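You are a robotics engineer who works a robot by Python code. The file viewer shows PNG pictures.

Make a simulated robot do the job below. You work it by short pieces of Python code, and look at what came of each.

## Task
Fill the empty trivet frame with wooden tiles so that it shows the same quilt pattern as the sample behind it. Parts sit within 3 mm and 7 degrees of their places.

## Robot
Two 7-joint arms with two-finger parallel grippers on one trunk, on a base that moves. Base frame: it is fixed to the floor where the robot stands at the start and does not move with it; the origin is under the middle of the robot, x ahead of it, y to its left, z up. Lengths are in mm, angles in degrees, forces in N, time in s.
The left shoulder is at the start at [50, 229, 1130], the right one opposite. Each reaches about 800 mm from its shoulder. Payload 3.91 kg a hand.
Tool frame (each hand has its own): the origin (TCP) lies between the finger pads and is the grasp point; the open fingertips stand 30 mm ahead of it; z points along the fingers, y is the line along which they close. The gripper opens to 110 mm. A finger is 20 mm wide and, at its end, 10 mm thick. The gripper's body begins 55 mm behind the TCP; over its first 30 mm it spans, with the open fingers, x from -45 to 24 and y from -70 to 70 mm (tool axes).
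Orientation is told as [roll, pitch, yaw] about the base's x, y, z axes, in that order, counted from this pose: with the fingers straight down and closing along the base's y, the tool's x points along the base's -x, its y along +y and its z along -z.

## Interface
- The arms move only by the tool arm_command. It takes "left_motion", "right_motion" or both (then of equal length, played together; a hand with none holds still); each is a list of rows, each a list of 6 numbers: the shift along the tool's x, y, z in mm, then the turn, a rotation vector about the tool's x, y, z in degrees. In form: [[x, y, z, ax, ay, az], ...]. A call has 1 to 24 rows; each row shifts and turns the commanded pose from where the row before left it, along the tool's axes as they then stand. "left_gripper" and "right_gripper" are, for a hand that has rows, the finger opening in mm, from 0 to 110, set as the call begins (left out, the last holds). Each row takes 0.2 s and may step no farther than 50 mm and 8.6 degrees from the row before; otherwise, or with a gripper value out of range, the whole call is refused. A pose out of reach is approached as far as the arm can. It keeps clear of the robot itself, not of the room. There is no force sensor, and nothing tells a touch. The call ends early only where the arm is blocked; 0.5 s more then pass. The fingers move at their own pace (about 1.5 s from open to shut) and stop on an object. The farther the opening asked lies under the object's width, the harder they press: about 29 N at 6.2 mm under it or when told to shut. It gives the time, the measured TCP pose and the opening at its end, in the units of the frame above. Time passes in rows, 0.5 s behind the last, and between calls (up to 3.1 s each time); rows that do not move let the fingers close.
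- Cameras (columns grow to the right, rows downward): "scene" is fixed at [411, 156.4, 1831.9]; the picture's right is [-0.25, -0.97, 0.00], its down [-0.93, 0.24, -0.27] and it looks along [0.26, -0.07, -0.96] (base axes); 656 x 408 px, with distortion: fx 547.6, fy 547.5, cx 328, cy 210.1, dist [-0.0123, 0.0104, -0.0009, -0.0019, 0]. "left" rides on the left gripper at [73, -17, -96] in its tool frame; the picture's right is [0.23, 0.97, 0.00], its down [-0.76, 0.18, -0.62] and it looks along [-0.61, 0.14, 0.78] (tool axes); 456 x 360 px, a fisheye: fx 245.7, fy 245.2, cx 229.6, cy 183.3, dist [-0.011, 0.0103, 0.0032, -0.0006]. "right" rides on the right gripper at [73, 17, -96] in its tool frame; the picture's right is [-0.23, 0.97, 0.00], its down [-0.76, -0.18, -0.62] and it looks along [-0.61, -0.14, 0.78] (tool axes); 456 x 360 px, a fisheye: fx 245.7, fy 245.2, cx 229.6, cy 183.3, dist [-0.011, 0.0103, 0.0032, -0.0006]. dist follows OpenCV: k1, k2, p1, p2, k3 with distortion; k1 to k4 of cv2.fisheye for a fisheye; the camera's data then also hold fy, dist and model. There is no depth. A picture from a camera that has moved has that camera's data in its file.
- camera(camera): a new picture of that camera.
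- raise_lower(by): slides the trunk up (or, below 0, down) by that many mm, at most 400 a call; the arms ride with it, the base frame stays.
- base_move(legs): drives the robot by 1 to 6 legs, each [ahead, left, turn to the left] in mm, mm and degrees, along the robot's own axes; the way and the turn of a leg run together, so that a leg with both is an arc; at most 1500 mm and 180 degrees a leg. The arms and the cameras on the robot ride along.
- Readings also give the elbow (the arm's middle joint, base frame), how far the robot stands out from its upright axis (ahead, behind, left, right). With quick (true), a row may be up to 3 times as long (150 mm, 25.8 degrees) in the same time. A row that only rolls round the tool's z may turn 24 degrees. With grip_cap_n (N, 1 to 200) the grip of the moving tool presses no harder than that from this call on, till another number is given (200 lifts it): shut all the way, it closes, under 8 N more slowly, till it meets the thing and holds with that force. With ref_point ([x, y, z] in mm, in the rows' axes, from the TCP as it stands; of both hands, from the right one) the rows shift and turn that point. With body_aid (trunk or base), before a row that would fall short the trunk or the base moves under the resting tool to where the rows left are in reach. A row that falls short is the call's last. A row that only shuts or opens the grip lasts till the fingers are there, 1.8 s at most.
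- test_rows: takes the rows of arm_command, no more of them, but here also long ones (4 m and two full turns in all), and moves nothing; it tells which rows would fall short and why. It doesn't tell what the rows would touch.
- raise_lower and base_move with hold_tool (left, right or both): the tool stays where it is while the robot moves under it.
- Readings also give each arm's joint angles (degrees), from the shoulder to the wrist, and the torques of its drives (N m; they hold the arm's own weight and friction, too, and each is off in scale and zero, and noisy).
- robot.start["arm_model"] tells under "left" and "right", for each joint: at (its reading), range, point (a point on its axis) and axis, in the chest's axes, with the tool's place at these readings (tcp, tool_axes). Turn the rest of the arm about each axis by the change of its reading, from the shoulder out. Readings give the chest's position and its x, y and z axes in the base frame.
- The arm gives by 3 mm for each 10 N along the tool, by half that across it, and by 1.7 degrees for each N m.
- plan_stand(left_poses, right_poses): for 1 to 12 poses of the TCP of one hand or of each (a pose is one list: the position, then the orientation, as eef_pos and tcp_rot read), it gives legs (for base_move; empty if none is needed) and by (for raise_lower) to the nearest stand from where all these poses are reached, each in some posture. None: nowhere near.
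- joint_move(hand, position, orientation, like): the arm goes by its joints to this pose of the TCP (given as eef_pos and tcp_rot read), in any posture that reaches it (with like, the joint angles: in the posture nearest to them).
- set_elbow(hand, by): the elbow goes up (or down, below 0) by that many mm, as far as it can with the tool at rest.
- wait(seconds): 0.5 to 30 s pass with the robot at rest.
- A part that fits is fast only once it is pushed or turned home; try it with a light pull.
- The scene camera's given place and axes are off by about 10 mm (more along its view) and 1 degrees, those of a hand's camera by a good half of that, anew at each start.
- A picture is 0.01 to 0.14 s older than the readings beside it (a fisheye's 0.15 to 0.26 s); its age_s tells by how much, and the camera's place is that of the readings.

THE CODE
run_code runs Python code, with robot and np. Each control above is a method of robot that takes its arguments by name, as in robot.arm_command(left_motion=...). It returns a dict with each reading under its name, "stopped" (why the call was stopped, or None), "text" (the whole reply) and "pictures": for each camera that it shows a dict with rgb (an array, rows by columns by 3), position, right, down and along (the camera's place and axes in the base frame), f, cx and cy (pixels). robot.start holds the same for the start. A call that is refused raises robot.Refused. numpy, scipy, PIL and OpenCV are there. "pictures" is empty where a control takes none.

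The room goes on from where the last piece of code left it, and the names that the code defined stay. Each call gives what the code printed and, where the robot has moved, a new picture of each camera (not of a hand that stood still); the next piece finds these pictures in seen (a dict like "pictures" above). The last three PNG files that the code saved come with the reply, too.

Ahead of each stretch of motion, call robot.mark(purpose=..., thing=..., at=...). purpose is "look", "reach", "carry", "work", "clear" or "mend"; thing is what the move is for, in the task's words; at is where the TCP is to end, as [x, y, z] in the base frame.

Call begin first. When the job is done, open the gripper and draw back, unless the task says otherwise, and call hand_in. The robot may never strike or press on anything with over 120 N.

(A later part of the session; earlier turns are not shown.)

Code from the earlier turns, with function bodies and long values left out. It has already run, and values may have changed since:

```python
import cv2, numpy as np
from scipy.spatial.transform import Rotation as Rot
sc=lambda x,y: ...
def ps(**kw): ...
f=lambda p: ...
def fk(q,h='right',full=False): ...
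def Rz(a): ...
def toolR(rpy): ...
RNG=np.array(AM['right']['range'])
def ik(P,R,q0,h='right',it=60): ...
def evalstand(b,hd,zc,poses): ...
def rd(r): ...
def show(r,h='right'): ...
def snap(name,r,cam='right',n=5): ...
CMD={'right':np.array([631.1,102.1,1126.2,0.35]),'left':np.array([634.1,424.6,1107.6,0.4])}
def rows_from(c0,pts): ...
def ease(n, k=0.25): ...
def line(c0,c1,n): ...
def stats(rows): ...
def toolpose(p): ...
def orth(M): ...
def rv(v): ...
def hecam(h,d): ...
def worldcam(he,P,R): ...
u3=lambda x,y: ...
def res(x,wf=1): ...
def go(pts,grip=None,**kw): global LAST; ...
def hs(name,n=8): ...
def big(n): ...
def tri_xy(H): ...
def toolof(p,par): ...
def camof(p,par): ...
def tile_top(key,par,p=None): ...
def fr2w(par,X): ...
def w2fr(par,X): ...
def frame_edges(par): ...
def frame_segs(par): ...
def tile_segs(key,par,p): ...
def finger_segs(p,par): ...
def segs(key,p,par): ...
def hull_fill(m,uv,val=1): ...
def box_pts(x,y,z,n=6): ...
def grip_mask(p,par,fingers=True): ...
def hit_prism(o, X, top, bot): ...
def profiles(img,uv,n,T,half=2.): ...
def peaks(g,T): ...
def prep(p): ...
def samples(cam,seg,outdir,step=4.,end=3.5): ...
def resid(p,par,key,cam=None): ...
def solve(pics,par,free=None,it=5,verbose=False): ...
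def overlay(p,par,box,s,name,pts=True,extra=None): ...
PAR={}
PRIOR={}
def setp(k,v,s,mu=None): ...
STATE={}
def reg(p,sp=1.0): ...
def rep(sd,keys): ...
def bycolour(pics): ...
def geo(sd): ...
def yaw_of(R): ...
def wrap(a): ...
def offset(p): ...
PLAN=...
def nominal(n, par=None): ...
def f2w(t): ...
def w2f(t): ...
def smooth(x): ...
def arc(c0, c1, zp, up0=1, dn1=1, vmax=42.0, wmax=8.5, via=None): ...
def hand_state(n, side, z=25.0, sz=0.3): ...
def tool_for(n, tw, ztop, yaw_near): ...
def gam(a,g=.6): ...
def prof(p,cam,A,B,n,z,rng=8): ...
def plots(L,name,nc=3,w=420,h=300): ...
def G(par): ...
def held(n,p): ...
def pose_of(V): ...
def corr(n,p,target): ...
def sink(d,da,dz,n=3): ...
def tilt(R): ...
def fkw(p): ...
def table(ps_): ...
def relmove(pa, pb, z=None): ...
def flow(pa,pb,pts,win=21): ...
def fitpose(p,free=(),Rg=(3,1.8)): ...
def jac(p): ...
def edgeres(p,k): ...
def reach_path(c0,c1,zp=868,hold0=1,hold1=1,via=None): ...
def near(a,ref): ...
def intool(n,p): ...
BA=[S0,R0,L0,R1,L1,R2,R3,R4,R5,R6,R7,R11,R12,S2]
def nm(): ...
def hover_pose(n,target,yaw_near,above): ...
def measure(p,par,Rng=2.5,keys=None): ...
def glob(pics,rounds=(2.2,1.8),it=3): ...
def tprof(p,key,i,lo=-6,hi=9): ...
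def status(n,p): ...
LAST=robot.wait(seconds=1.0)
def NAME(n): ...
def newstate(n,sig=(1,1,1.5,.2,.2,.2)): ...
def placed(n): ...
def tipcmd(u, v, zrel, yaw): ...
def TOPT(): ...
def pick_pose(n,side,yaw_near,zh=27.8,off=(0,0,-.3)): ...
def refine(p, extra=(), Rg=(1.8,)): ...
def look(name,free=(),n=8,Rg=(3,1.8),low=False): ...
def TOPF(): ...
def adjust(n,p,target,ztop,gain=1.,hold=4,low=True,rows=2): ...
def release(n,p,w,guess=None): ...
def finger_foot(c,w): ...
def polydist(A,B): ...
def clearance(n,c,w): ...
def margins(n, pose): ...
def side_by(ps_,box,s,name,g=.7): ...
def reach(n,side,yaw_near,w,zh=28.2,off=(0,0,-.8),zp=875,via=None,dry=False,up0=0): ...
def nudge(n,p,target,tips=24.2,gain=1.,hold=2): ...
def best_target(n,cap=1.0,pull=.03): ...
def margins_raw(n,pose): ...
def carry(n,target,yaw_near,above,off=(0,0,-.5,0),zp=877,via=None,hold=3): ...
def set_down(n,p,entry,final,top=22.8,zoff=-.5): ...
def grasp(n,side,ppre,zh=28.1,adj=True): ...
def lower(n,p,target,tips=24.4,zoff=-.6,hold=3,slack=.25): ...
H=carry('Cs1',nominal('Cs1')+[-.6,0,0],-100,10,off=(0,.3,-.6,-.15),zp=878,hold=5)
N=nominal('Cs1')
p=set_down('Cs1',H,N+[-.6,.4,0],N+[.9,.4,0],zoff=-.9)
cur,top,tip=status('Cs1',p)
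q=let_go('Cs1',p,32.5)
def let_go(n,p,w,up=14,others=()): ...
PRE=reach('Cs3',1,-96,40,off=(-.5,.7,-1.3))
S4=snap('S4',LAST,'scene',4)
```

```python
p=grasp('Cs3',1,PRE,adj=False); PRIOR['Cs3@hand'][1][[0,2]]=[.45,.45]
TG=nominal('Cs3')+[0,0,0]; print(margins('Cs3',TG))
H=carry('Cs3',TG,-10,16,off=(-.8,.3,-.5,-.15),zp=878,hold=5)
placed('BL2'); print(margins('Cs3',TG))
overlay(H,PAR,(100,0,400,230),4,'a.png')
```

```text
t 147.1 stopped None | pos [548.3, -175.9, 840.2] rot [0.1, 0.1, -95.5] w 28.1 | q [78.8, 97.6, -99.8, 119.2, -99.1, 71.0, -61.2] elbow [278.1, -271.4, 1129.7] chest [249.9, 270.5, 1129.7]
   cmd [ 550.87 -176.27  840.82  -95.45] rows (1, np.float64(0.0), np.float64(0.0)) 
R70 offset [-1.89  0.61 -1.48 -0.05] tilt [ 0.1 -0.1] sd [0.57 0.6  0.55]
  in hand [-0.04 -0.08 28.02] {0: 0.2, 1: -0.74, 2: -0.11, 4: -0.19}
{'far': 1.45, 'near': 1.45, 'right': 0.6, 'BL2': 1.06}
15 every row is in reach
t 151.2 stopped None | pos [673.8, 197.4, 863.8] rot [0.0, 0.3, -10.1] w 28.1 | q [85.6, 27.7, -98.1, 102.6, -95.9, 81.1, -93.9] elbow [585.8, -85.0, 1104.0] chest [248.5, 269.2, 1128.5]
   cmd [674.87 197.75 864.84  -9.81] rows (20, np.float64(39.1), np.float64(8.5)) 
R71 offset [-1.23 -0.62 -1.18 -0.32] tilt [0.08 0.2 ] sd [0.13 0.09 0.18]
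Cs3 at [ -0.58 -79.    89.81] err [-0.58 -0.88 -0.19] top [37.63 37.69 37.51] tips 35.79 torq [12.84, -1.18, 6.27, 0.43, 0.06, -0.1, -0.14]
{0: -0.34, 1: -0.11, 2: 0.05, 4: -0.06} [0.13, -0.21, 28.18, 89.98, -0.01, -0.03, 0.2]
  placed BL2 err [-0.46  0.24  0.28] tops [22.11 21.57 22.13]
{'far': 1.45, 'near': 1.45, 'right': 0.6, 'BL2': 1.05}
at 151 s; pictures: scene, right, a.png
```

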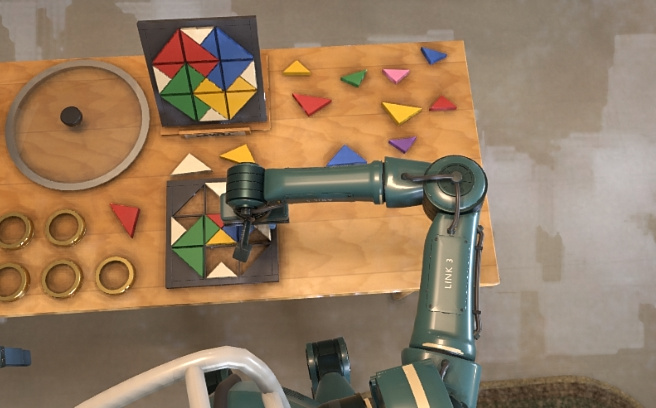

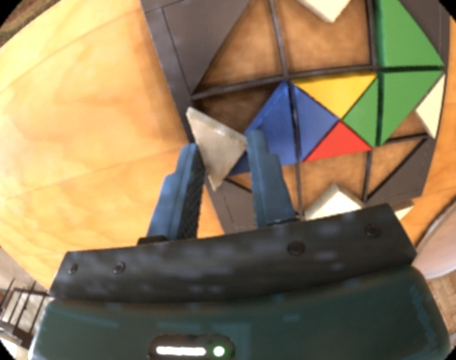

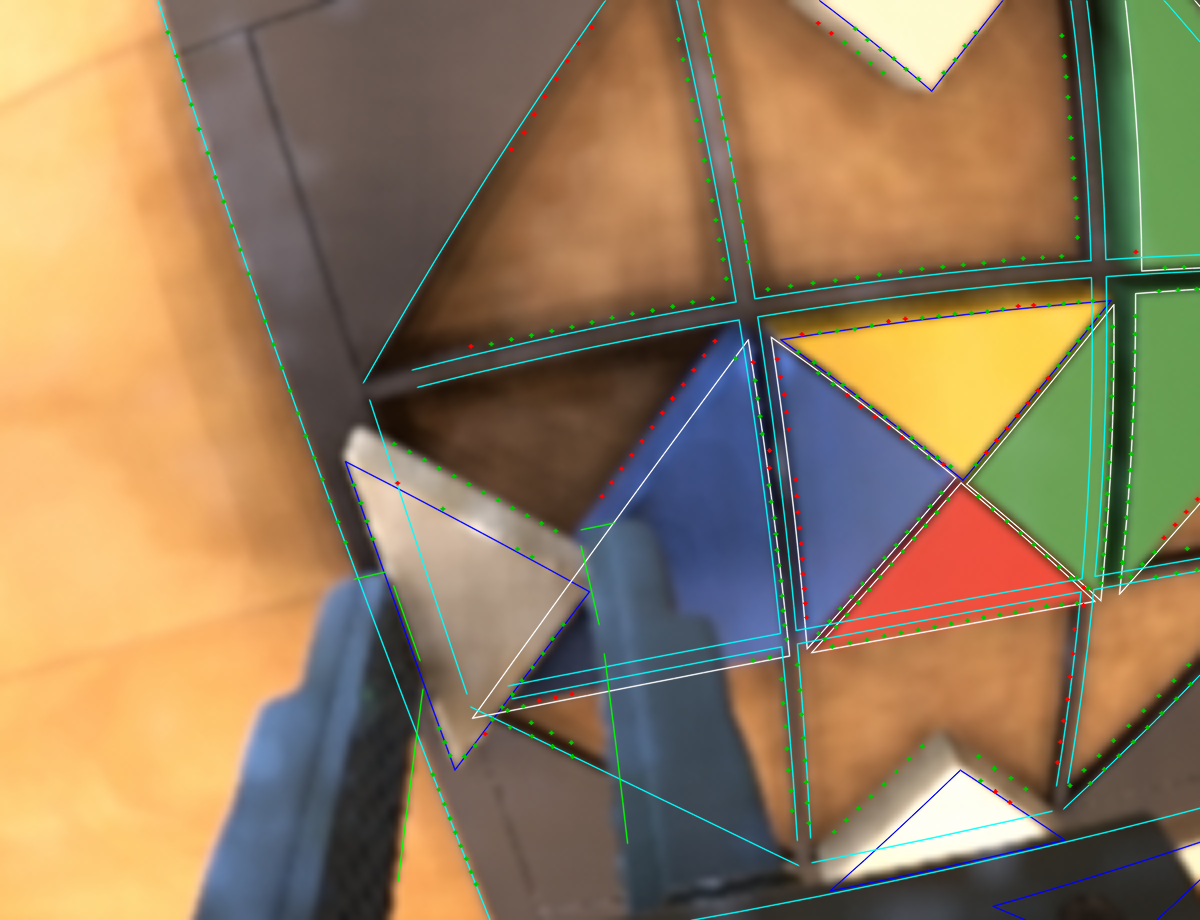

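```python
TG=nominal('Cs3')+[.1,-.1,0]
p=lower('Cs3',H,TG,tips=24.4,zoff=-.9,slack=.1,hold=4)
```

```text
t 152.9 stopped None | pos [675.2, 198.2, 853.4] rot [0.0, 0.3, -10.1] w 28.1 | q [84.5, 27.4, -98.7, 101.8, -97.0, 80.1, -94.1] elbow [582.0, -83.1, 1098.0] chest [248.5, 269.2, 1128.5]
   cmd [675.78 198.49 853.23  -9.62] rows (8, np.float64(4.6), np.float64(0.1)) 
R72 offset [-0.8  -1.07 -0.47 -0.47] tilt [0.09 0.21] sd [0.12 0.08 0.16]
Cs3 at [  0.68 -78.46  89.87] err [ 0.68 -0.34 -0.13] top [26.68 26.73 26.58] tips 24.88 torq [12.98, -1.32, 6.3, 0.57, 0.07, -0.1, -0.14]
{0: -0.71, 2: 0.01, 4: -0.02} {'far': 0.8, 'near': 2.1, 'right': 0.2, 'BL2': 0.78}
at 153 s; pictures: scene, right
```

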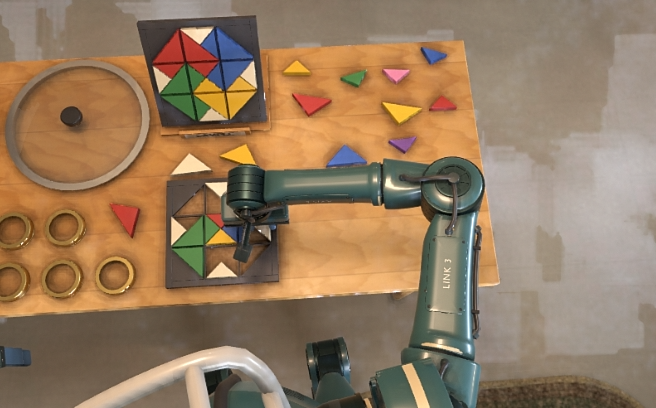

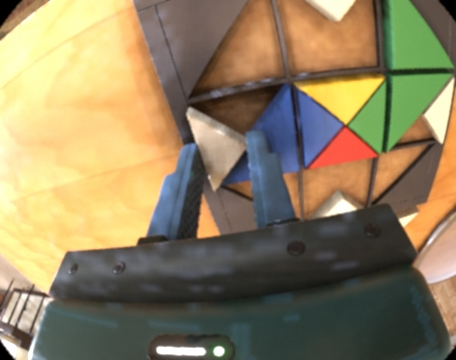

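```python
q=let_go('Cs3',p,31.5)
overlay(q,PAR,(110,50,330,230),5,'b.png')
PRE=reach('BL1',1,-98,53,off=(-.8,-.3,-1.5))
overlay(PRE,PAR,(60,0,420,240),3,'a.png')
```

```text
Cs3 at [  0.68 -78.46  89.87] err [ 0.68 -0.34 -0.13] top [26.68 26.73 26.58] tips 24.88 torq [12.98, -1.32, 6.3, 0.57, 0.07, -0.1, -0.14]
t 154.5 stopped None | pos [675.1, 197.9, 867.1] rot [0.0, 0.2, -9.7] w 31.3 | q [85.2, 27.5, -98.1, 102.3, -96.3, 80.9, -94.5] elbow [584.8, -85.1, 1107.1] chest [249.4, 268.7, 1134.4]
   cmd [675.78 198.49 867.23  -9.62] rows (6, np.float64(7.0), np.float64(0.0)) 
  placed Cs3 err [ 0.23 -0.    0.02] tops [22.31 22.3  22.29]
{0: 0.39, 1: -0.38, 2: -0.06, 4: 0.0} {'far': 1.22, 'near': 1.68, 'right': 0.59, 'BL2': 0.87}
[784.5   6.2 841.  -97.2] ('RL1', 74.0)
18 every row is in reach
t 158.2 stopped None | pos [783.5, 5.5, 841.0] rot [-0.1, 0.0, -97.7] w 53.4 | q [81.5, 43.1, -95.5, 79.3, -94.1, 77.9, -45.1] elbow [539.1, -156.6, 1096.3] chest [249.4, 268.7, 1134.2]
   cmd [784.54   6.17 841.02 -97.24] rows (18, np.float64(19.9), np.float64(7.9)) 
R74 offset [-0.32  0.05 -1.09 -0.37] tilt [-0.11  0.09] sd [0.14 0.18 0.24]
BL1@table [783.16, 5.7, -7.48] +- [0.06, 0.1, 0.13]
[[ -0.54  19.56  28.58]
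 [ 40.34 -21.51  28.55]
 [-41.61 -21.33  28.72]] {0: 0.35, 1: 0.22, 2: -0.03, 4: 0.05}
at 158 s; pictures: scene, right, b.png, a.png
```

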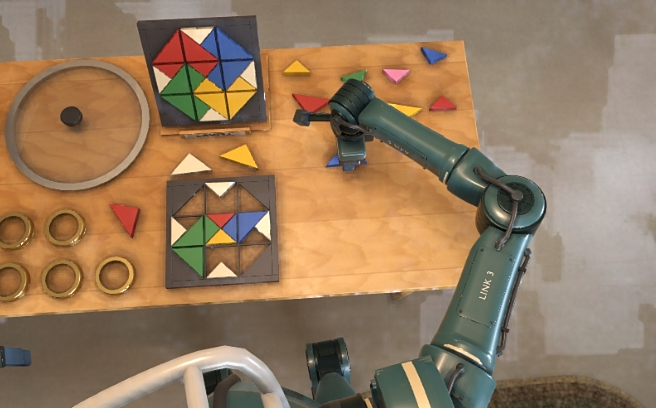

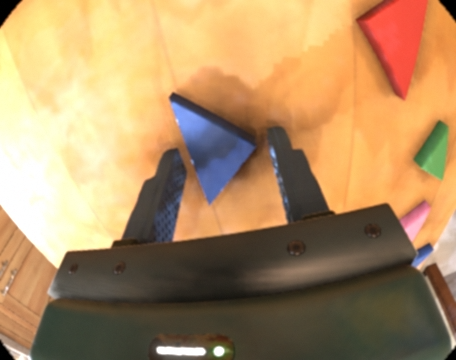

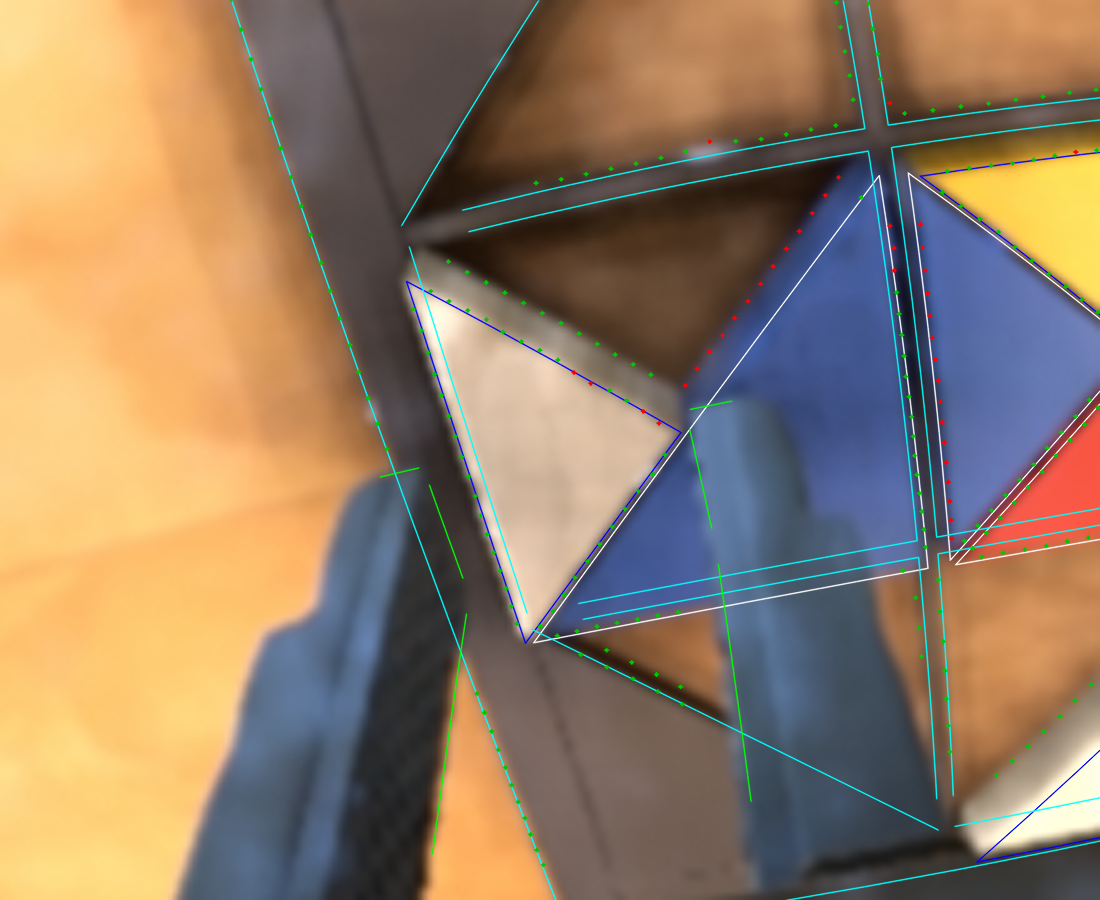

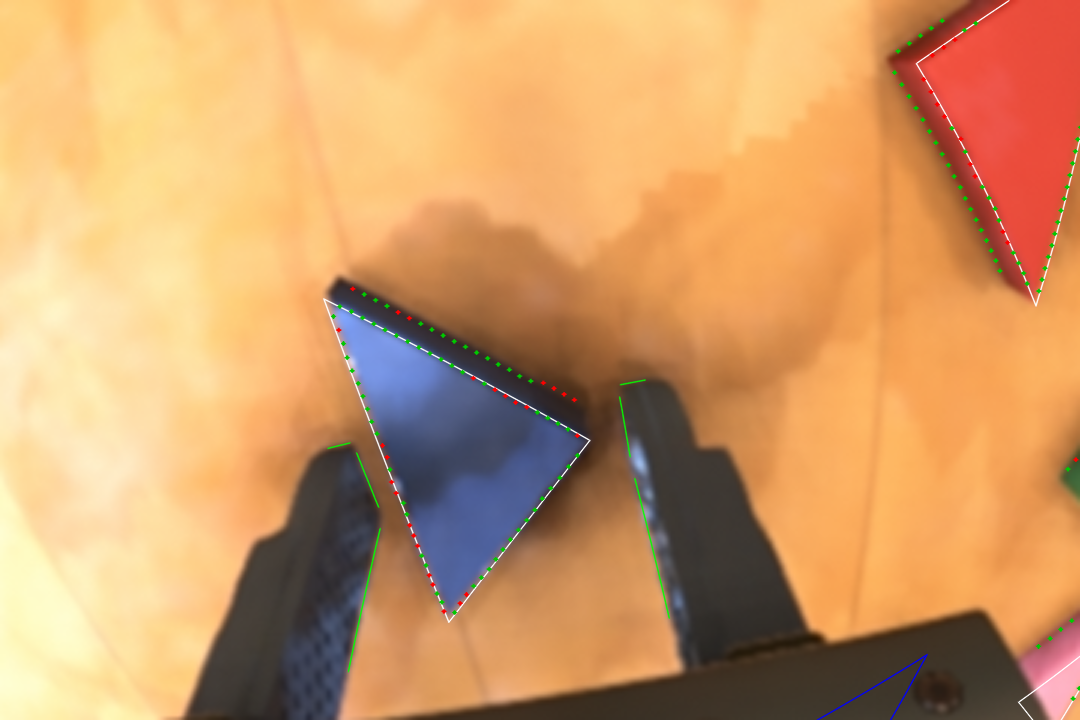

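```python
import inspect
from PIL import Image
r=robot.camera(camera='scene'); im=r['pictures']['scene']['rgb']; Image.fromarray(im).resize((1312,816),Image.LANCZOS).save('a.png')
r=robot.camera(camera='right'); im=r['pictures']['right']['rgb']; Image.fromarray(im).resize((912,720),Image.LANCZOS).save('b.png')
print(LAST['text'])
print(intool('BL1',PRE).round(2))
for n,k in STATE.items():
    if 'table' in k: print(n,PAR[k].round(1))
```

```text
clock: 158.2
left_eef_pos: [500.7, 589.9, 1100.4]
left_tcp_rot: [0.1, -0.1, 0.5]
left_grip_width: 110.1
left_joint angles: [113.7, 84.3, -75.7, 134.6, -59.8, 114.2, -122.8]
left_joint torques: [4.41, -3.67, 2.95, -3.02, -0.04, 0.08, 0.19]
left_elbow: [339.6, 805.0, 1159.7]
right_eef_pos: [783.5, 5.5, 841.0]
right_tcp_rot: [-0.1, 0.0, -97.7]
right_grip_width: 53.4
right_joint angles: [81.5, 43.1, -95.5, 79.3, -94.1, 77.9, -45.1]
right_joint torques: [14.02, -0.42, 6.18, 0.36, 0.04, -0.11, -0.13]
right_elbow: [539.1, -156.6, 1096.3]
right joints allow a turn about the tool's z of: [210.0, -120.0]
trunk travel left (down, up): [-350.0, 153.0]
robot x, y, heading: [247.8, 267.1, 0.4]
stands out: [592.0, 295.0, 599.0, 491.0]
chest position: [249.4, 268.7, 1134.2]
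chest axes: [[1.0, 0.0061, 0.0], [-0.0061, 1.0, 0.0], [0.0, 0.0, 1.0]]
[[ -0.54  19.56  28.58]
 [ 40.34 -21.51  28.55]
 [-41.61 -21.33  28.72]]
Ys1 [996.7  57.3 -12.7]
RL1 [902.   50.1 157. ]
Gs1 [ 938.7  -56.3 -174.9]
Pink [ 927.5 -141.4  164.7]
Bs1 [ 953.3 -229.9  150.2]
YL1 [ 841.  -124.5  157.4]
Rs1 [ 849.2 -217.1  -10. ]
Purple [ 774.  -113.8  174.8]
BL1 [783.2   5.7  -7.5]
YL2 [831.9 205.4 -32.4]
CL [835.6 309.4  -5.6]
RL2 [759.1 441.1 -68. ]
at 158 s; pictures: a.png, b.png
```

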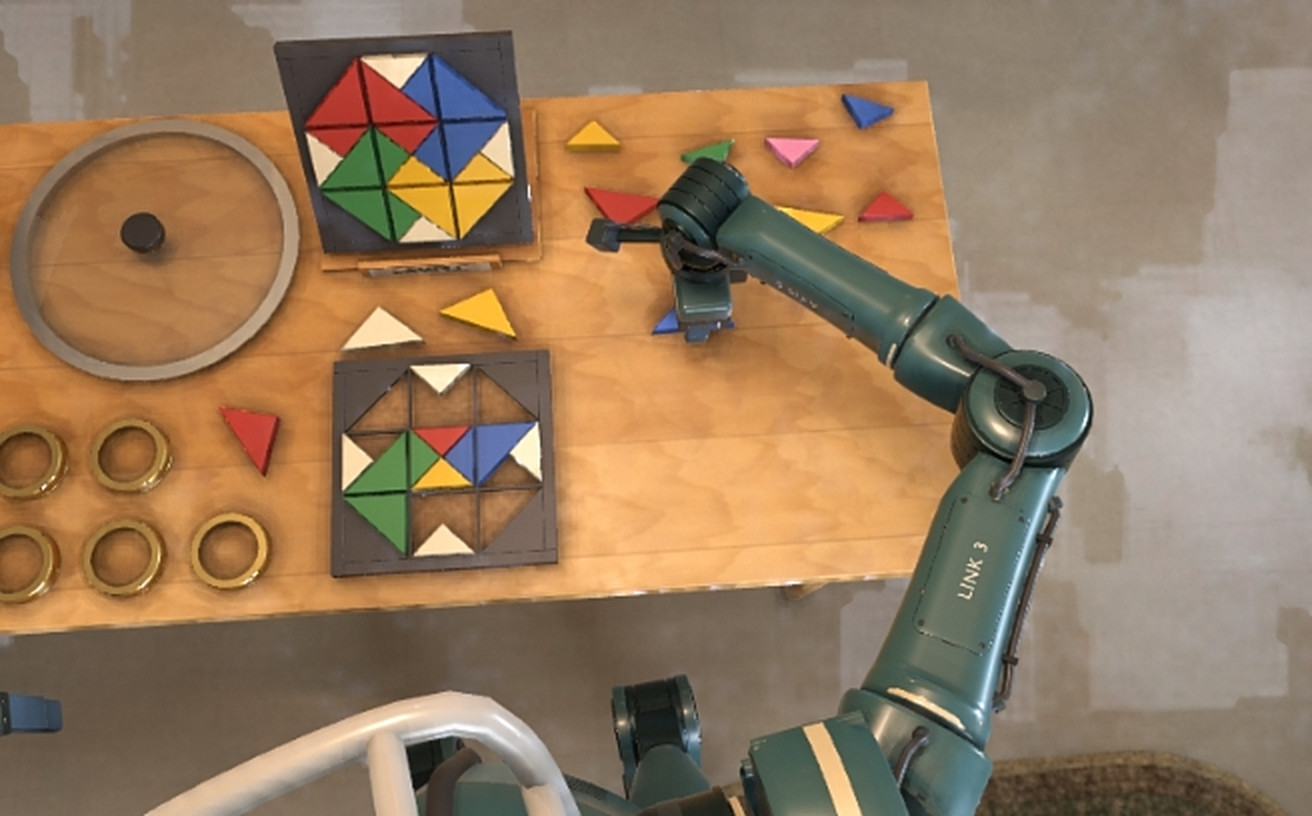

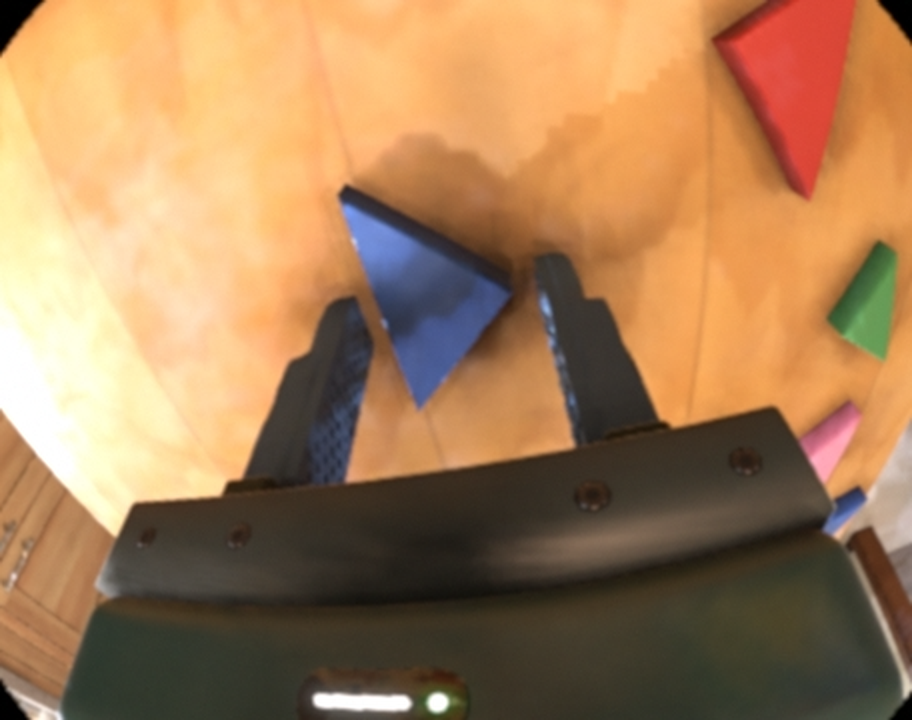

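```python
p=grasp('BL1',1,PRE,zh=28.0)
print(nominal('BL1'), tool_for('BL1',f2w(nominal('BL1')),TOPF()+16,35))
```

```text
t 160.6 stopped None | pos [783.6, 5.9, 840.0] rot [-0.1, 0.0, -97.7] w 40.7 | q [81.4, 43.1, -95.5, 79.2, -94.1, 77.7, -45.1] elbow [539.1, -156.6, 1096.3] chest [249.4, 268.7, 1134.2]
   cmd [784.54   6.17 840.26 -97.24] rows (6, np.float64(0.8), np.float64(0.0)) 
R75 offset [-0.53  0.29 -0.83 -0.4 ] tilt [-0.07  0.11] sd [0.25 0.3  0.32]
  in hand [-1.12 -0.12 28.1 ] {0: 0.06, 1: -0.11, 2: 0.01, 4: -0.04}
[ 48.08907488 -48.08907488 135.        ] [725.54783832 218.61267969 864.42466481  35.03572541]
at 161 s; pictures: scene, right
```

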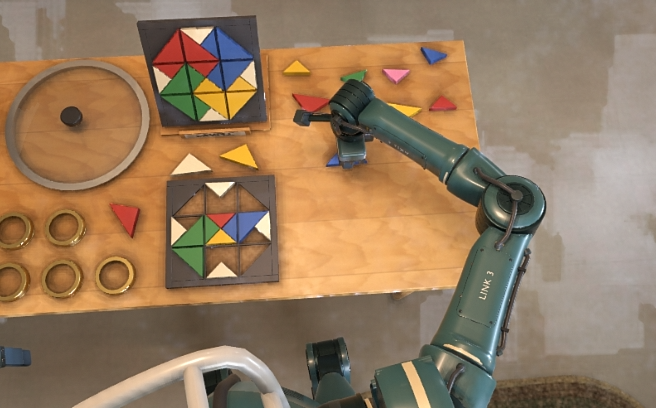

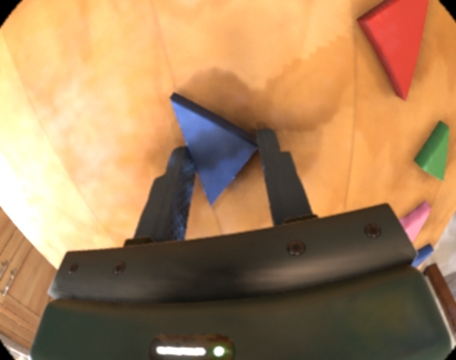

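```python
H=carry('BL1',nominal('BL1'),35,16,off=(-.8,-1.0,-.9,0),zp=878,hold=5)
overlay(H,PAR,(120,40,330,250),4,'a.png')
```

```text
21 every row is in reach
t 165.5 stopped None | pos [725.3, 219.1, 865.2] rot [-0.2, 0.0, 34.8] w 40.7 | q [85.4, 20.4, -97.7, 87.7, -94.0, 80.7, -146.6] elbow [599.6, -47.1, 1108.2] chest [249.1, 268.5, 1132.5]
   cmd [726.35 219.61 865.32  35.04] rows (24, np.float64(18.9), np.float64(8.2)) 
R76 offset [-1.46 -1.96 -0.87 -0.24] tilt [ 0.   -0.05] sd [0.09 0.08 0.1 ]
BL1 at [ 47.32 -49.43 134.69] err [-0.77 -1.34 -0.31] top [38.36 38.36 38.33] tips 36.59 torq [14.0, -1.23, 6.42, 0.24, 0.05, -0.06, -0.11]
{1: -0.66, 2: 0.01, 4: 0.11} [-0.71, -0.26, 28.24, 89.93, -0.04, 0.07, 0.19]
at 166 s; pictures: scene, right, a.png
```

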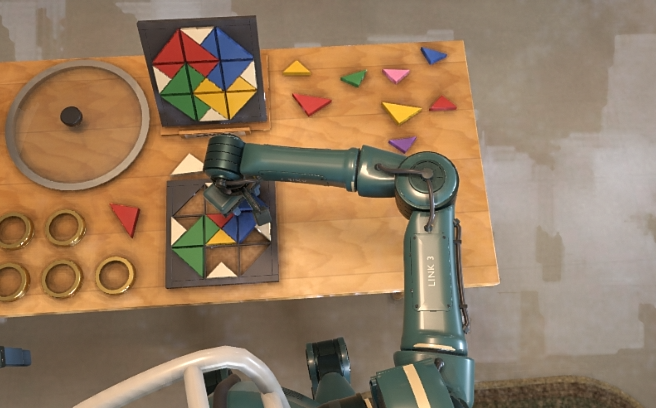

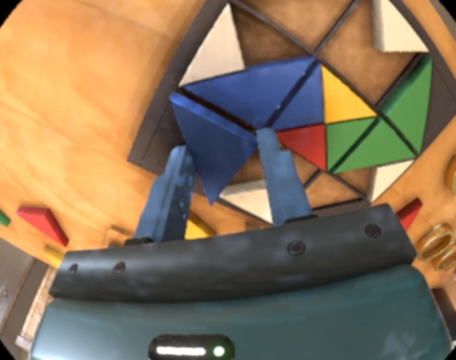

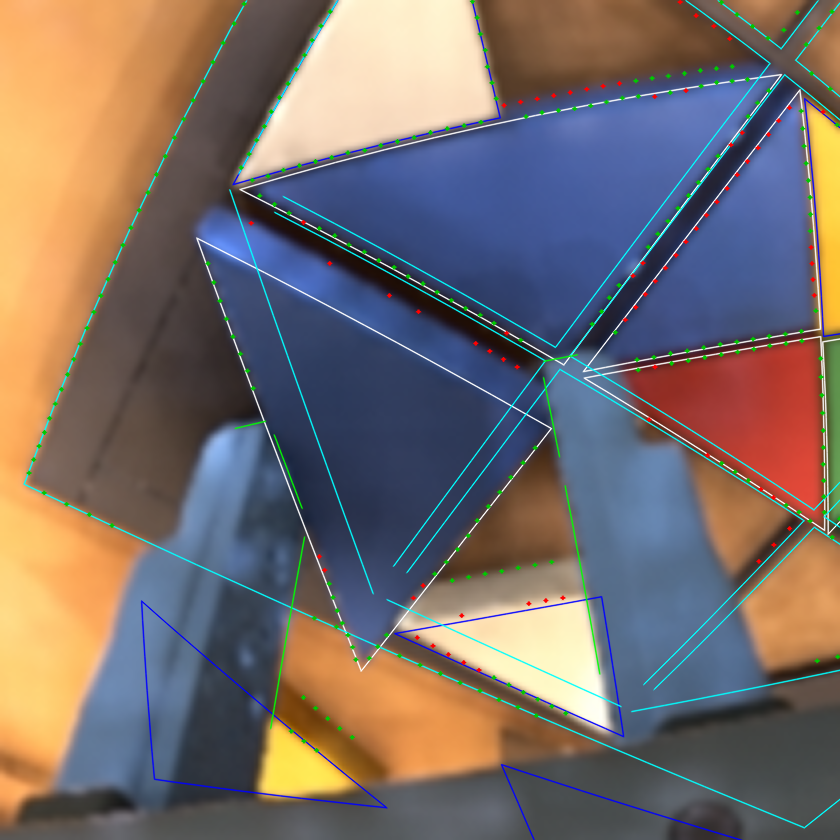

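```python
print(margins('BL1',nominal('BL1')))
T=nominal('BL1')+[.1,-.1,0]
q=lower('BL1',H,T,tips=24.5,zoff=-.9,slack=.1,hold=4)
overlay(q,PAR,(120,40,330,250),4,'a.png')
```

```text
{'far': 1.45, 'near': 0.6, 'left': 0.6, 'right': 1.45, 'diag': 0.6}
t 167.2 stopped None | pos [725.9, 220.4, 852.8] rot [-0.1, 0.1, 35.3] w 40.7 | q [84.3, 20.0, -98.3, 86.8, -94.8, 79.6, -147.3] elbow [597.4, -45.3, 1100.4] chest [249.1, 268.5, 1132.5]
   cmd [727.52 220.78 853.26  35.35] rows (8, np.float64(4.8), np.float64(0.2)) 
R77 offset [-1.82 -2.25 -0.51 -0.08] tilt [-0.03  0.  ] sd [0.07 0.07 0.09]
BL1 at [ 47.98 -48.42 135.12] err [-0.1  -0.33  0.12] top [26.7  26.75 26.58] tips 24.88 torq [14.27, -1.31, 6.3, 0.4, 0.04, -0.08, -0.15]
{0: 0.72, 2: -0.07, 4: -0.01} {'far': 1.58, 'near': 0.47, 'left': 0.84, 'right': 1.09, 'diag': 0.36}
at 167 s; pictures: scene, right, a.png
```

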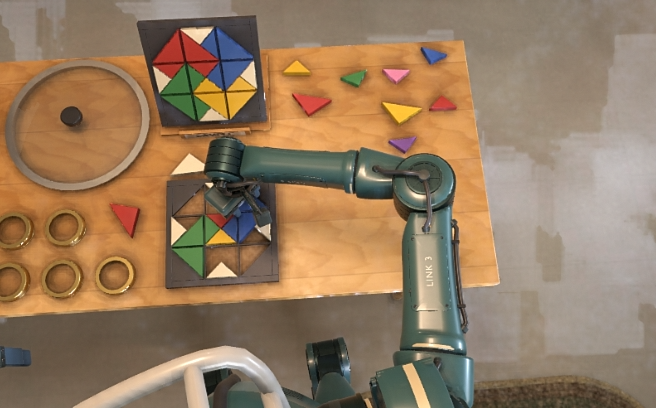

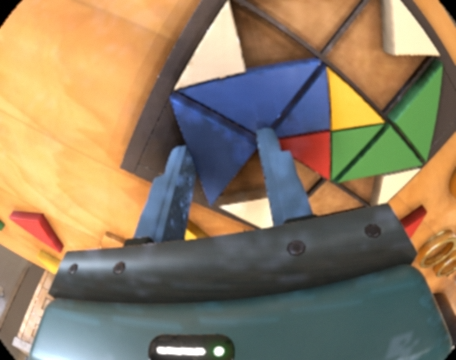

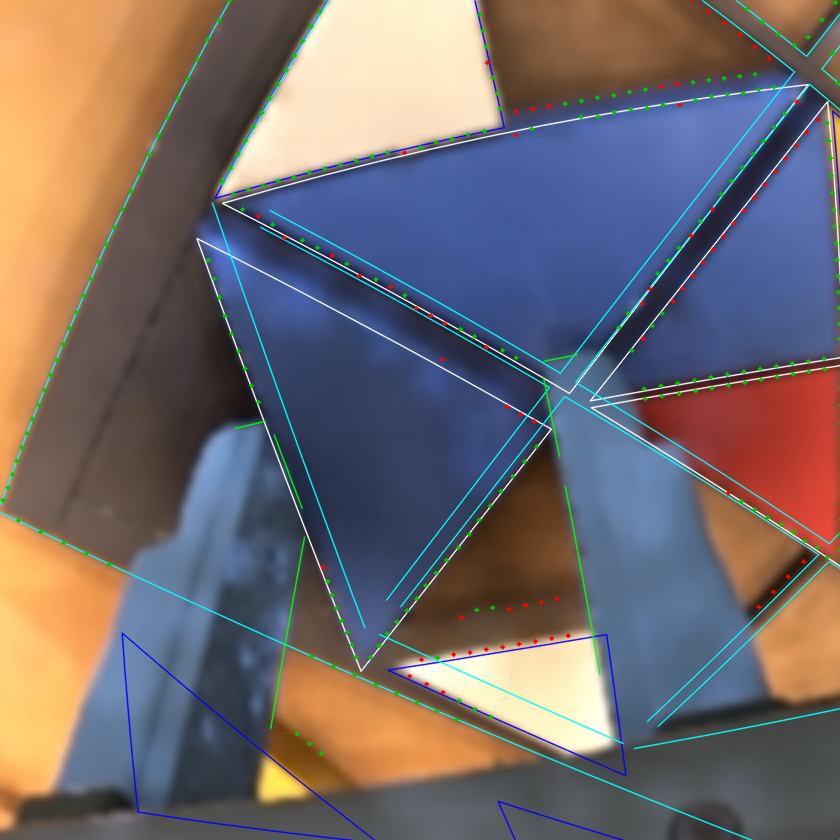

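```python
q2=let_go('BL1',q,44.3)
overlay(q2,PAR,(120,40,330,250),4,'a.png')
```

```text
BL1 at [ 47.98 -48.42 135.12] err [-0.1  -0.33  0.12] top [26.7  26.75 26.58] tips 24.88 torq [14.27, -1.31, 6.3, 0.4, 0.04, -0.08, -0.15]
t 168.8 stopped None | pos [726.5, 220.0, 866.6] rot [-0.1, 0.1, 35.3] w 44.9 | q [85.5, 20.2, -97.6, 87.2, -93.8, 80.8, -147.3] elbow [597.1, -48.3, 1104.7] chest [249.0, 268.5, 1132.5]
   cmd [727.52 220.78 867.26  35.35] rows (6, np.float64(7.0), np.float64(0.0)) 
  placed BL1 err [ 0.32 -0.15 -0.5 ] tops [22.32 22.31 22.34]
{0: 0.02, 2: -0.09, 4: -0.03} {'far': 1.0, 'near': 0.54, 'left': 0.62, 'right': 1.43, 'diag': -0.08}
at 169 s; pictures: scene, right, a.png
```

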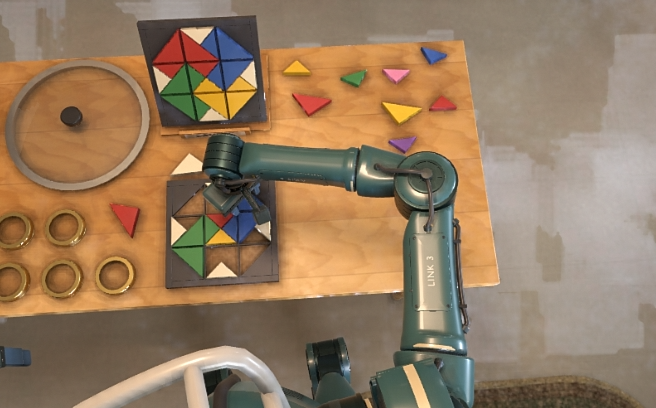

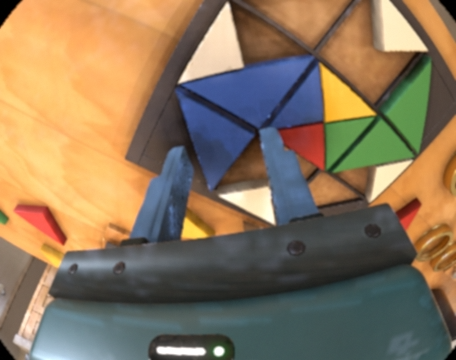

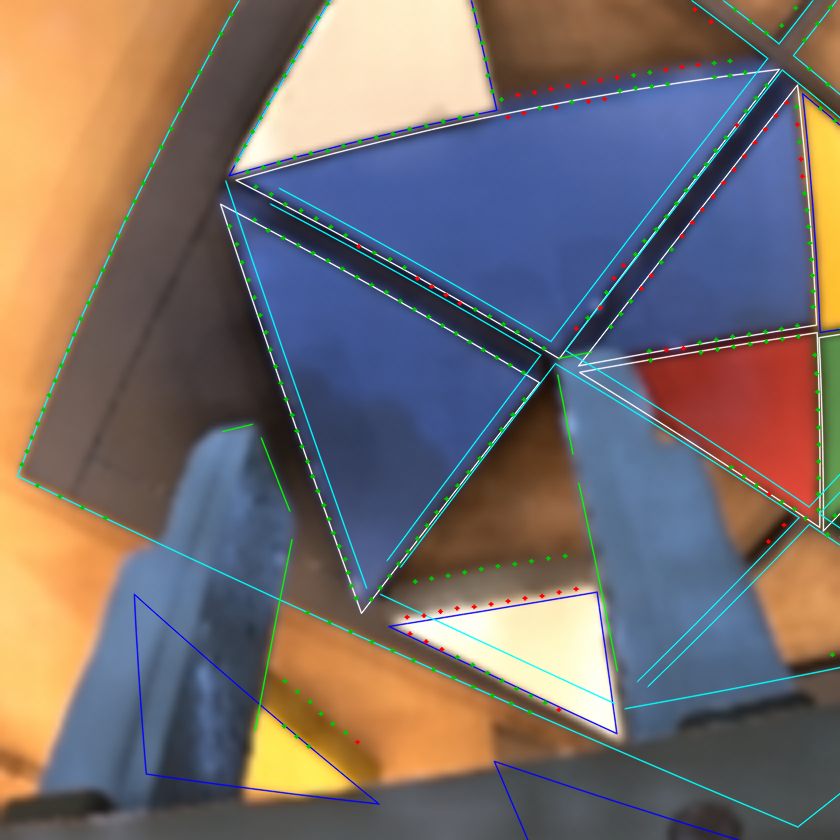

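```python
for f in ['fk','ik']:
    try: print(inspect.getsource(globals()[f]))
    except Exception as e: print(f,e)
print(RNG)
REM=['YL2','RL2','RL1','YL1','Rs1','Bs1','Gs1','Ys1']
for n in REM:
    v=PAR[STATE[n]]; t=f2w(nominal(n)); print(n,v.round(1),'->',np.round(t,1),'d',round(wrap(t[2]-v[2]),1),'pick yaws',round(wrap(v[2]-90)),round(wrap(v[2]+90)))
print(LAST['text'])
```

```text
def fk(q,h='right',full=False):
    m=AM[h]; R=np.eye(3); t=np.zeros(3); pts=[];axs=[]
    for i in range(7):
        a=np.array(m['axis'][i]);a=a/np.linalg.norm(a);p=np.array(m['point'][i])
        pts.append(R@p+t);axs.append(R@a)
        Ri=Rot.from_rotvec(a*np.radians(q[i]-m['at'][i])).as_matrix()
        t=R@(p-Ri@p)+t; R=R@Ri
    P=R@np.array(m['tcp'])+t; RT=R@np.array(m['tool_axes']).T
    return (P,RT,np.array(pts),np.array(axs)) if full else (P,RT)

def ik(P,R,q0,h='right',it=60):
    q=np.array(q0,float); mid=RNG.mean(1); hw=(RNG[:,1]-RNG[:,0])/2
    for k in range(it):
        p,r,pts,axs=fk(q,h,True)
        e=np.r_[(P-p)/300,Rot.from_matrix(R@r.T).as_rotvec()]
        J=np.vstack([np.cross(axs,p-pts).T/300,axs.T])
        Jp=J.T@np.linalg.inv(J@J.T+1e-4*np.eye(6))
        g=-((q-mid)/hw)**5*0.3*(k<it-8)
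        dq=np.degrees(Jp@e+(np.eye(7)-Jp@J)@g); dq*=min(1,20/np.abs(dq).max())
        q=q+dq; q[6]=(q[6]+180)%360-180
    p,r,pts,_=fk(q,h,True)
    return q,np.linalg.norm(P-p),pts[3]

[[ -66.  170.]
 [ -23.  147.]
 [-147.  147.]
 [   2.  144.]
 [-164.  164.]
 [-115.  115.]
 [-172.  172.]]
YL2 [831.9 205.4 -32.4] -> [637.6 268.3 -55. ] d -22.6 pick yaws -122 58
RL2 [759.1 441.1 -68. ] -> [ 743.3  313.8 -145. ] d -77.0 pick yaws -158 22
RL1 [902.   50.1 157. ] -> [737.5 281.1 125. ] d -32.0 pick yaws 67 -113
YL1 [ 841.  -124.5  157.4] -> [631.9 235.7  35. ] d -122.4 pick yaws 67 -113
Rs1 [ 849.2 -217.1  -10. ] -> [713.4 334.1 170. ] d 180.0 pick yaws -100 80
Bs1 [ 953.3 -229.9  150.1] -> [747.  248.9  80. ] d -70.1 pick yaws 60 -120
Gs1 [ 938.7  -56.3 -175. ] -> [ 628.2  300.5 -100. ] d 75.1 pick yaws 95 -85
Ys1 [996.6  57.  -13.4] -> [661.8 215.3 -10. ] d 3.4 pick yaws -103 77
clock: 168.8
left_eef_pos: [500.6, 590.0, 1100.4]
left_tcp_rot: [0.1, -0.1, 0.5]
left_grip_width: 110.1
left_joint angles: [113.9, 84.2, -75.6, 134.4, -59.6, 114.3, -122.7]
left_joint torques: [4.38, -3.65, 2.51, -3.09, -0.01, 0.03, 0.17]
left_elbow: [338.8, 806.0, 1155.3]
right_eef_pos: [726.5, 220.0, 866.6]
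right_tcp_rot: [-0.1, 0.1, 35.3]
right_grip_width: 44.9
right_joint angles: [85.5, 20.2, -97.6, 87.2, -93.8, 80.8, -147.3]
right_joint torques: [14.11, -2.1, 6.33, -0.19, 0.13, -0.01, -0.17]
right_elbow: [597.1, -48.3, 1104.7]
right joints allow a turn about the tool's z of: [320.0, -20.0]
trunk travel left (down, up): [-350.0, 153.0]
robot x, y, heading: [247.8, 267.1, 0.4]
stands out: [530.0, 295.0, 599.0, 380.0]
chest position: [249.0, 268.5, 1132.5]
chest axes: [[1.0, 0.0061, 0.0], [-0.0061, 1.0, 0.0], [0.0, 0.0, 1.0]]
at 169 s; pictures: none, as the robot has not moved
```

```python
q0=np.array(LAST['right_joint angles']); P,R,pts,axs=fk(q0,'right',True); print(P.round(),'\n',pts.round(),'\n',axs.round(2))
print(np.linalg.norm(pts[3]-pts[1]),np.linalg.norm(pts[5]-pts[3]),np.linalg.norm(P-pts[5]))
def nullscan(b,hd,zc,x,y,z,yaw,q0=q0,steps=60):
    Rb=Rz(hd); P=Rb.T@(np.array([x,y,z])-[b[0],b[1],zc]); R=Rb.T@toolR([0,0,yaw])
    q,e,el=ik(P,R,q0)
    if e>2: return None
    out=[]
    for sg in (1,-1):
        qq=q.copy(); prev=None; lst=[]
        for s in range(steps):
            for it in range(3):
                p,r,pts,axs=fk(qq,'right',True); e=np.r_[(P-p)/300,Rot.from_matrix(R@r.T).as_rotvec()]
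                J=np.vstack([np.cross(axs,p-pts).T/300,axs.T]); qq=qq+np.degrees(np.linalg.pinv(J)@e)
            lst.append((qq.copy(),Rb@pts[3]+[b[0],b[1],zc]))
            nv=np.linalg.svd(J)[2][-1]
            if prev is None: nv=nv*sg*np.sign(nv[2])
            elif nv@prev<0: nv=-nv
            prev=nv; qq=qq+nv*5
            if (np.minimum(qq-RNG[:,0],RNG[:,1]-qq)[:6]<2).any(): break
        out=lst[::-1]+out if sg==-1 else lst
    return out
for b,hd,zc in [((360,225),17,1132),((360,225),17,1250),((375,260),10,1132)]:
    print(b,hd,zc)
    for nm_,(x,y,z,yaw) in {'Ys1 pick':(996.6,57,840,-283),'Ys1 place':(662,215,853,-280)}.items():
        o=nullscan(b,hd,zc,x,y,z,yaw)
        if o is None: print(nm_,'out'); continue
        for qq,el in o[::4]: print('  ',nm_,qq.round(),el.round())
```

```text
[ 478.  -52. -266.] 
 [[  50. -165.    0.]
 [  50. -229.    0.]
 [ 137. -261.   -7.]
 [ 347. -317.  -26.]
 [ 401. -238.  -43.]
 [ 478.  -52.  -76.]
 [ 478.  -52. -131.]] 
 [[ 0.   -1.    0.  ]
 [-0.08  0.   -1.  ]
 [ 0.94 -0.35 -0.07]
 [ 0.12  0.12  0.98]
 [ 0.38  0.91 -0.16]
 [-0.92  0.38  0.  ]
 [-0.   -0.   -1.  ]]
310.62365564437084 300.6866852438131 189.99999990338108
(360, 225) 17 1132
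   Ys1 pick [ 105.   35. -144.   66.  -56.   57.  135.] [ 769.  -65. 1184.]
   Ys1 pick [ 100.   39. -130.   66.  -67.   63.  138.] [ 766.  -84. 1161.]
   Ys1 pick [  93.   43. -116.   66.  -78.   69.  140.] [ 762.  -98. 1135.]
   Ys1 pick [  85.   45. -102.   66.  -87.   75.  141.] [ 757. -107. 1108.]
   Ys1 pick [ 79.  45. -91.  66. -94.  79. 141.] [ 753. -110. 1088.]
   Ys1 pick [  71.   45.  -76.   66. -102.   85.  140.] [ 748. -109. 1060.]
   Ys1 pick [  63.   42.  -61.   66. -112.   91.  139.] [ 742. -103. 1033.]
   Ys1 pick [  57.   39.  -47.   66. -122.   97.  136.] [ 736.  -91. 1006.]
   Ys1 pick [  51.   34.  -34.   66. -132.  102.  132.] [730. -72. 980.]
   Ys1 pick [  48.   28.  -21.   66. -144.  107.  126.] [724. -48. 959.]
   Ys1 pick [  46.   21.  -10.   66. -157.  110.  120.] [719. -18. 944.]
   Ys1 place [ 126.    7. -145.  132.  -89.   32. -137.] [ 732.   72. 1298.]
   Ys1 place [ 118.   17. -137.  132.  -94.   44. -137.] [ 758.   29. 1258.]
   Ys1 place [ 108.   25. -128.  132.  -98.   57. -139.] [ 774.   -8. 1211.]
   Ys1 place [  98.   31. -118.  132. -102.   68. -141.] [ 779.  -36. 1160.]
   Ys1 place [  89.   34. -110.  132. -104.   76. -143.] [ 777.  -51. 1122.]
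   Ys1 place [  77.   36.  -98.  132. -108.   86. -146.] [ 767.  -65. 1072.]
   Ys1 place [  65.   37.  -86.  132. -112.   95. -149.] [ 751.  -72. 1025.]
   Ys1 place [  54.   35.  -75.  132. -117.  104. -153.] [729. -71. 979.]
   Ys1 place [  43.   31.  -64.  132. -123.  113. -159.] [701. -63. 936.]
(360, 225) 17 1250
   Ys1 pick [  87.   29. -142.   51.  -51.   49.  129.] [ 780.  -31. 1219.]
   Ys1 pick [  83.   32. -129.   51.  -64.   53.  132.] [ 774.  -48. 1203.]
   Ys1 pick [  78.   35. -116.   51.  -77.   58.  135.] [ 767.  -61. 1184.]
   Ys1 pick [  72.   37. -101.   51.  -88.   63.  135.] [ 759.  -70. 1164.]
   Ys1 pick [ 65.  37. -87.  51. -98.  69. 135.] [ 750.  -74. 1142.]
   Ys1 pick [  60.   36.  -75.   51. -106.   73.  134.] [ 743.  -74. 1126.]
   Ys1 pick [  54.   35.  -61.   51. -117.   78.  132.] [ 734.  -69. 1103.]
   Ys1 pick [  49.   31.  -46.   51. -128.   82.  129.] [ 724.  -59. 1082.]
   Ys1 pick [  45.   27.  -32.   51. -139.   87.  125.] [ 715.  -43. 1063.]
   Ys1 pick [  42.   22.  -19.   51. -152.   90.  120.] [ 707.  -22. 1048.]
   Ys1 place [  97.   12. -144.  120. -116.   43. -127.] [ 782.   59. 1270.]
   Ys1 place [  89.   21. -134.  120. -117.   53. -134.] [ 785.   14. 1230.]
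   Ys1 place [  79.   28. -123.  120. -120.   63. -141.] [ 776.  -23. 1187.]
   Ys1 place [  72.   32. -115.  120. -123.   70. -145.] [ 763.  -45. 1156.]
   Ys1 place [  60.   35. -103.  120. -127.   78. -151.] [ 741.  -66. 1115.]
   Ys1 place [  49.   36.  -90.  120. -131.   86. -157.] [ 713.  -79. 1077.]
   Ys1 place [  38.   35.  -78.  120. -136.   93. -164.] [ 680.  -85. 1042.]
   Ys1 place [  27.   32.  -66.  120. -142.   99. -171.] [ 643.  -83. 1010.]
   Ys1 place [  17.   27.  -55.  120. -150.  105. -180.] [601. -73. 982.]
   Ys1 place [   8.   21.  -46.  120. -158.  110. -190.] [558. -55. 960.]
(375, 260) 10 1132
   Ys1 pick [ 104.   28. -144.   62.  -52.   57.  130.] [ 758.  -45. 1182.]
   Ys1 pick [  99.   33. -131.   62.  -64.   63.  133.] [ 754.  -64. 1160.]
   Ys1 pick [  93.   36. -117.   62.  -75.   69.  136.] [ 750.  -79. 1135.]
   Ys1 pick [  86.   38. -103.   62.  -86.   75.  137.] [ 745.  -87. 1108.]
   Ys1 pick [ 80.  39. -92.  62. -93.  79. 137.] [ 741.  -90. 1088.]
   Ys1 pick [  73.   38.  -78.   62. -103.   85.  136.] [ 736.  -89. 1060.]
   Ys1 pick [  66.   36.  -63.   62. -113.   91.  134.] [ 730.  -82. 1033.]
   Ys1 pick [  59.   33.  -49.   62. -123.   97.  131.] [ 725.  -69. 1006.]
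   Ys1 pick [  54.   28.  -36.   62. -134.  102.  127.] [720. -50. 983.]
   Ys1 pick [  51.   23.  -23.   62. -147.  106.  122.] [715. -26. 963.]
   Ys1 pick [  49.   16.  -11.   62. -160.  109.  115.] [712.   2. 950.]
   Ys1 place [ 125.    7. -143.  134.  -92.   33. -139.] [ 727.   65. 1295.]
   Ys1 place [ 117.   16. -136.  134.  -96.   46. -141.] [ 749.   19. 1254.]
   Ys1 place [ 107.   24. -127.  134.  -99.   58. -143.] [ 760.  -19. 1205.]
   Ys1 place [  96.   30. -117.  134. -103.   69. -145.] [ 761.  -47. 1153.]
   Ys1 place [  88.   33. -109.  134. -105.   77. -147.] [ 756.  -61. 1115.]
   Ys1 place [  76.   35.  -97.  134. -109.   87. -151.] [ 744.  -73. 1065.]
   Ys1 place [  64.   36.  -85.  134. -113.   97. -154.] [ 726.  -78. 1017.]
   Ys1 place [  52.   34.  -74.  134. -118.  106. -159.] [702. -74. 971.]
at 169 s; pictures: none, as the robot has not moved
```

```python
import itertools,functools
SH={'A':np.array([300.,40.]),'B':np.array([439.,3.])}
def azof(s,xy,dz=95):
    d=np.array(xy[:2])-SH[s]; D=np.hypot(np.linalg.norm(d),dz)
    if D>590: return None
    half=np.degrees(np.arccos(D/611)); return np.degrees(np.arctan2(d[1],d[0]))+half+half*.06
def okyaw(s,xy,y):
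    a=azof(s,xy); return a is not None and abs(a-176-y)<167
TG={n:f2w(nominal(n)) for n in REM}
def options(n,slot,s):
    v=PAR[STATE[n]]; t=TG[slot]; out=[]
    for side in (1,-1):
        for k in (-1,0,1):
            yp=wrap(v[2]-90*side)+360*k
            if n in('RL1',) and abs(wrap(yp+113))<10: continue
            if not okyaw(s,v,yp): continue
            for j in (-1,0,1):
                yq=wrap(t[2]-90*side)+360*j
                if okyaw(s,t,yq) and abs(yq-yp)<=185: out.append((side,yp,yq))
    return out
def cost(a,ya,b,yb):
    D=np.linalg.norm(np.array(a[:2])-b[:2]); A=abs(ya-yb); return max(D/42,A/8.5)+.15*(D/42+A/8.5)
best=[]
for sy in (0,1):
  for sr in (0,1):
    slot={n:n for n in REM}
    if sy: slot['YL1'],slot['YL2']='YL2','YL1'
    if sr: slot['RL1'],slot['RL2']='RL2','RL1'
    inv={v:k for k,v in slot.items()}
    names=[n for n in REM if n!='Ys1']; OP={(n,s):options(n,slot[n],s) for n in names for s in 'AB'}
    @functools.lru_cache(None)
    def f(done,s,pos,y):
        if len(done)==7: return (cost(pos,y,PAR[STATE['Ys1']],-283),()) if s=='B' else (1e9,())
        res=(1e9,())
        if s=='A':
            rel=np.array(pos)-[248,267]; p2=Rz(10)[:2,:2]@rel+[350,220]; c,pl=f(done,'B',tuple(p2.round()),y+10); res=(c,('base',)+pl)
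        for n in names:
            if n in done or (n=='Gs1' and inv['YL2'] not in done) or (n=='Bs1' and inv['RL1'] not in done): continue
            v=PAR[STATE[n]]; t=TG[slot[n]]
            for side,yp,yq in OP[n,s]:
                c,pl=f(done|{n},s,tuple(np.round(t[:2])),round(yq)); c+=cost(pos,y,v,yp)+cost(v,yp,t,yq)
                if c<res[0]: res=(c,((n,slot[n],side,round(yp),round(yq)),)+pl)
        return res
    c,pl=f(frozenset(),'A',(727.,220.),35); print(sy,sr,round(c,1),pl)
```

```text
0 0 1000000000.0 ('base',)
0 1 213.4 (('YL1', 'YL1', -1, -113, -235), 'base', ('RL1', 'RL2', 1, -293, -235), ('Rs1', 'Rs1', -1, -280, -100), ('YL2', 'YL2', 1, -122, -145), ('Gs1', 'Gs1', -1, -85, -10), ('RL2', 'RL1', -1, 22, -145), ('Bs1', 'Bs1', -1, -120, -190))
1 0 1000000000.0 ('base',)
1 1 224.2 ('base', ('RL2', 'RL1', -1, 22, -145), ('Rs1', 'Rs1', -1, -280, -100), ('YL2', 'YL1', 1, -122, -55), ('YL1', 'YL2', -1, -113, 35), ('Bs1', 'Bs1', -1, -120, -190), ('Gs1', 'Gs1', 1, -265, -190), ('RL1', 'RL2', 1, -293, -235))
at 169 s; pictures: none, as the robot has not moved
```

```python
PLAN['RL1'],PLAN['RL2']=PLAN['RL2'],PLAN['RL1']
s=snap('S_'+nm(),LAST,'scene',10); reg(s)
overlay(s,PAR,(270,35,470,165),6,'a.png')
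print([p['name'] for p in BA if p['cam']=='scene'])
print({n:[p['name'] for p in BA if STATE[n] in p.get('meas',{})][-6:] for n in REM})
```

```text
['scene0', 'S2']
{'YL2': ['R66', 'R67', 'R68', 'R76', 'R77', 'R78'], 'RL2': ['R56', 'R57', 'R58', 'R76', 'R77', 'R78'], 'RL1': ['R68', 'R74', 'R75', 'R76', 'R77', 'R78'], 'YL1': ['R35', 'R36', 'R51', 'R53', 'R64', 'R65'], 'Rs1': ['R47', 'R48', 'R49', 'R50', 'R51', 'R53'], 'Bs1': ['scene0', 'R1', 'R61', 'R74', 'R75'], 'Gs1': ['R44', 'R45', 'R74', 'R75', 'R76', 'R78'], 'Ys1': ['R66', 'R67', 'R68', 'R76', 'R77', 'R78']}
at 169 s; pictures: a.png
```

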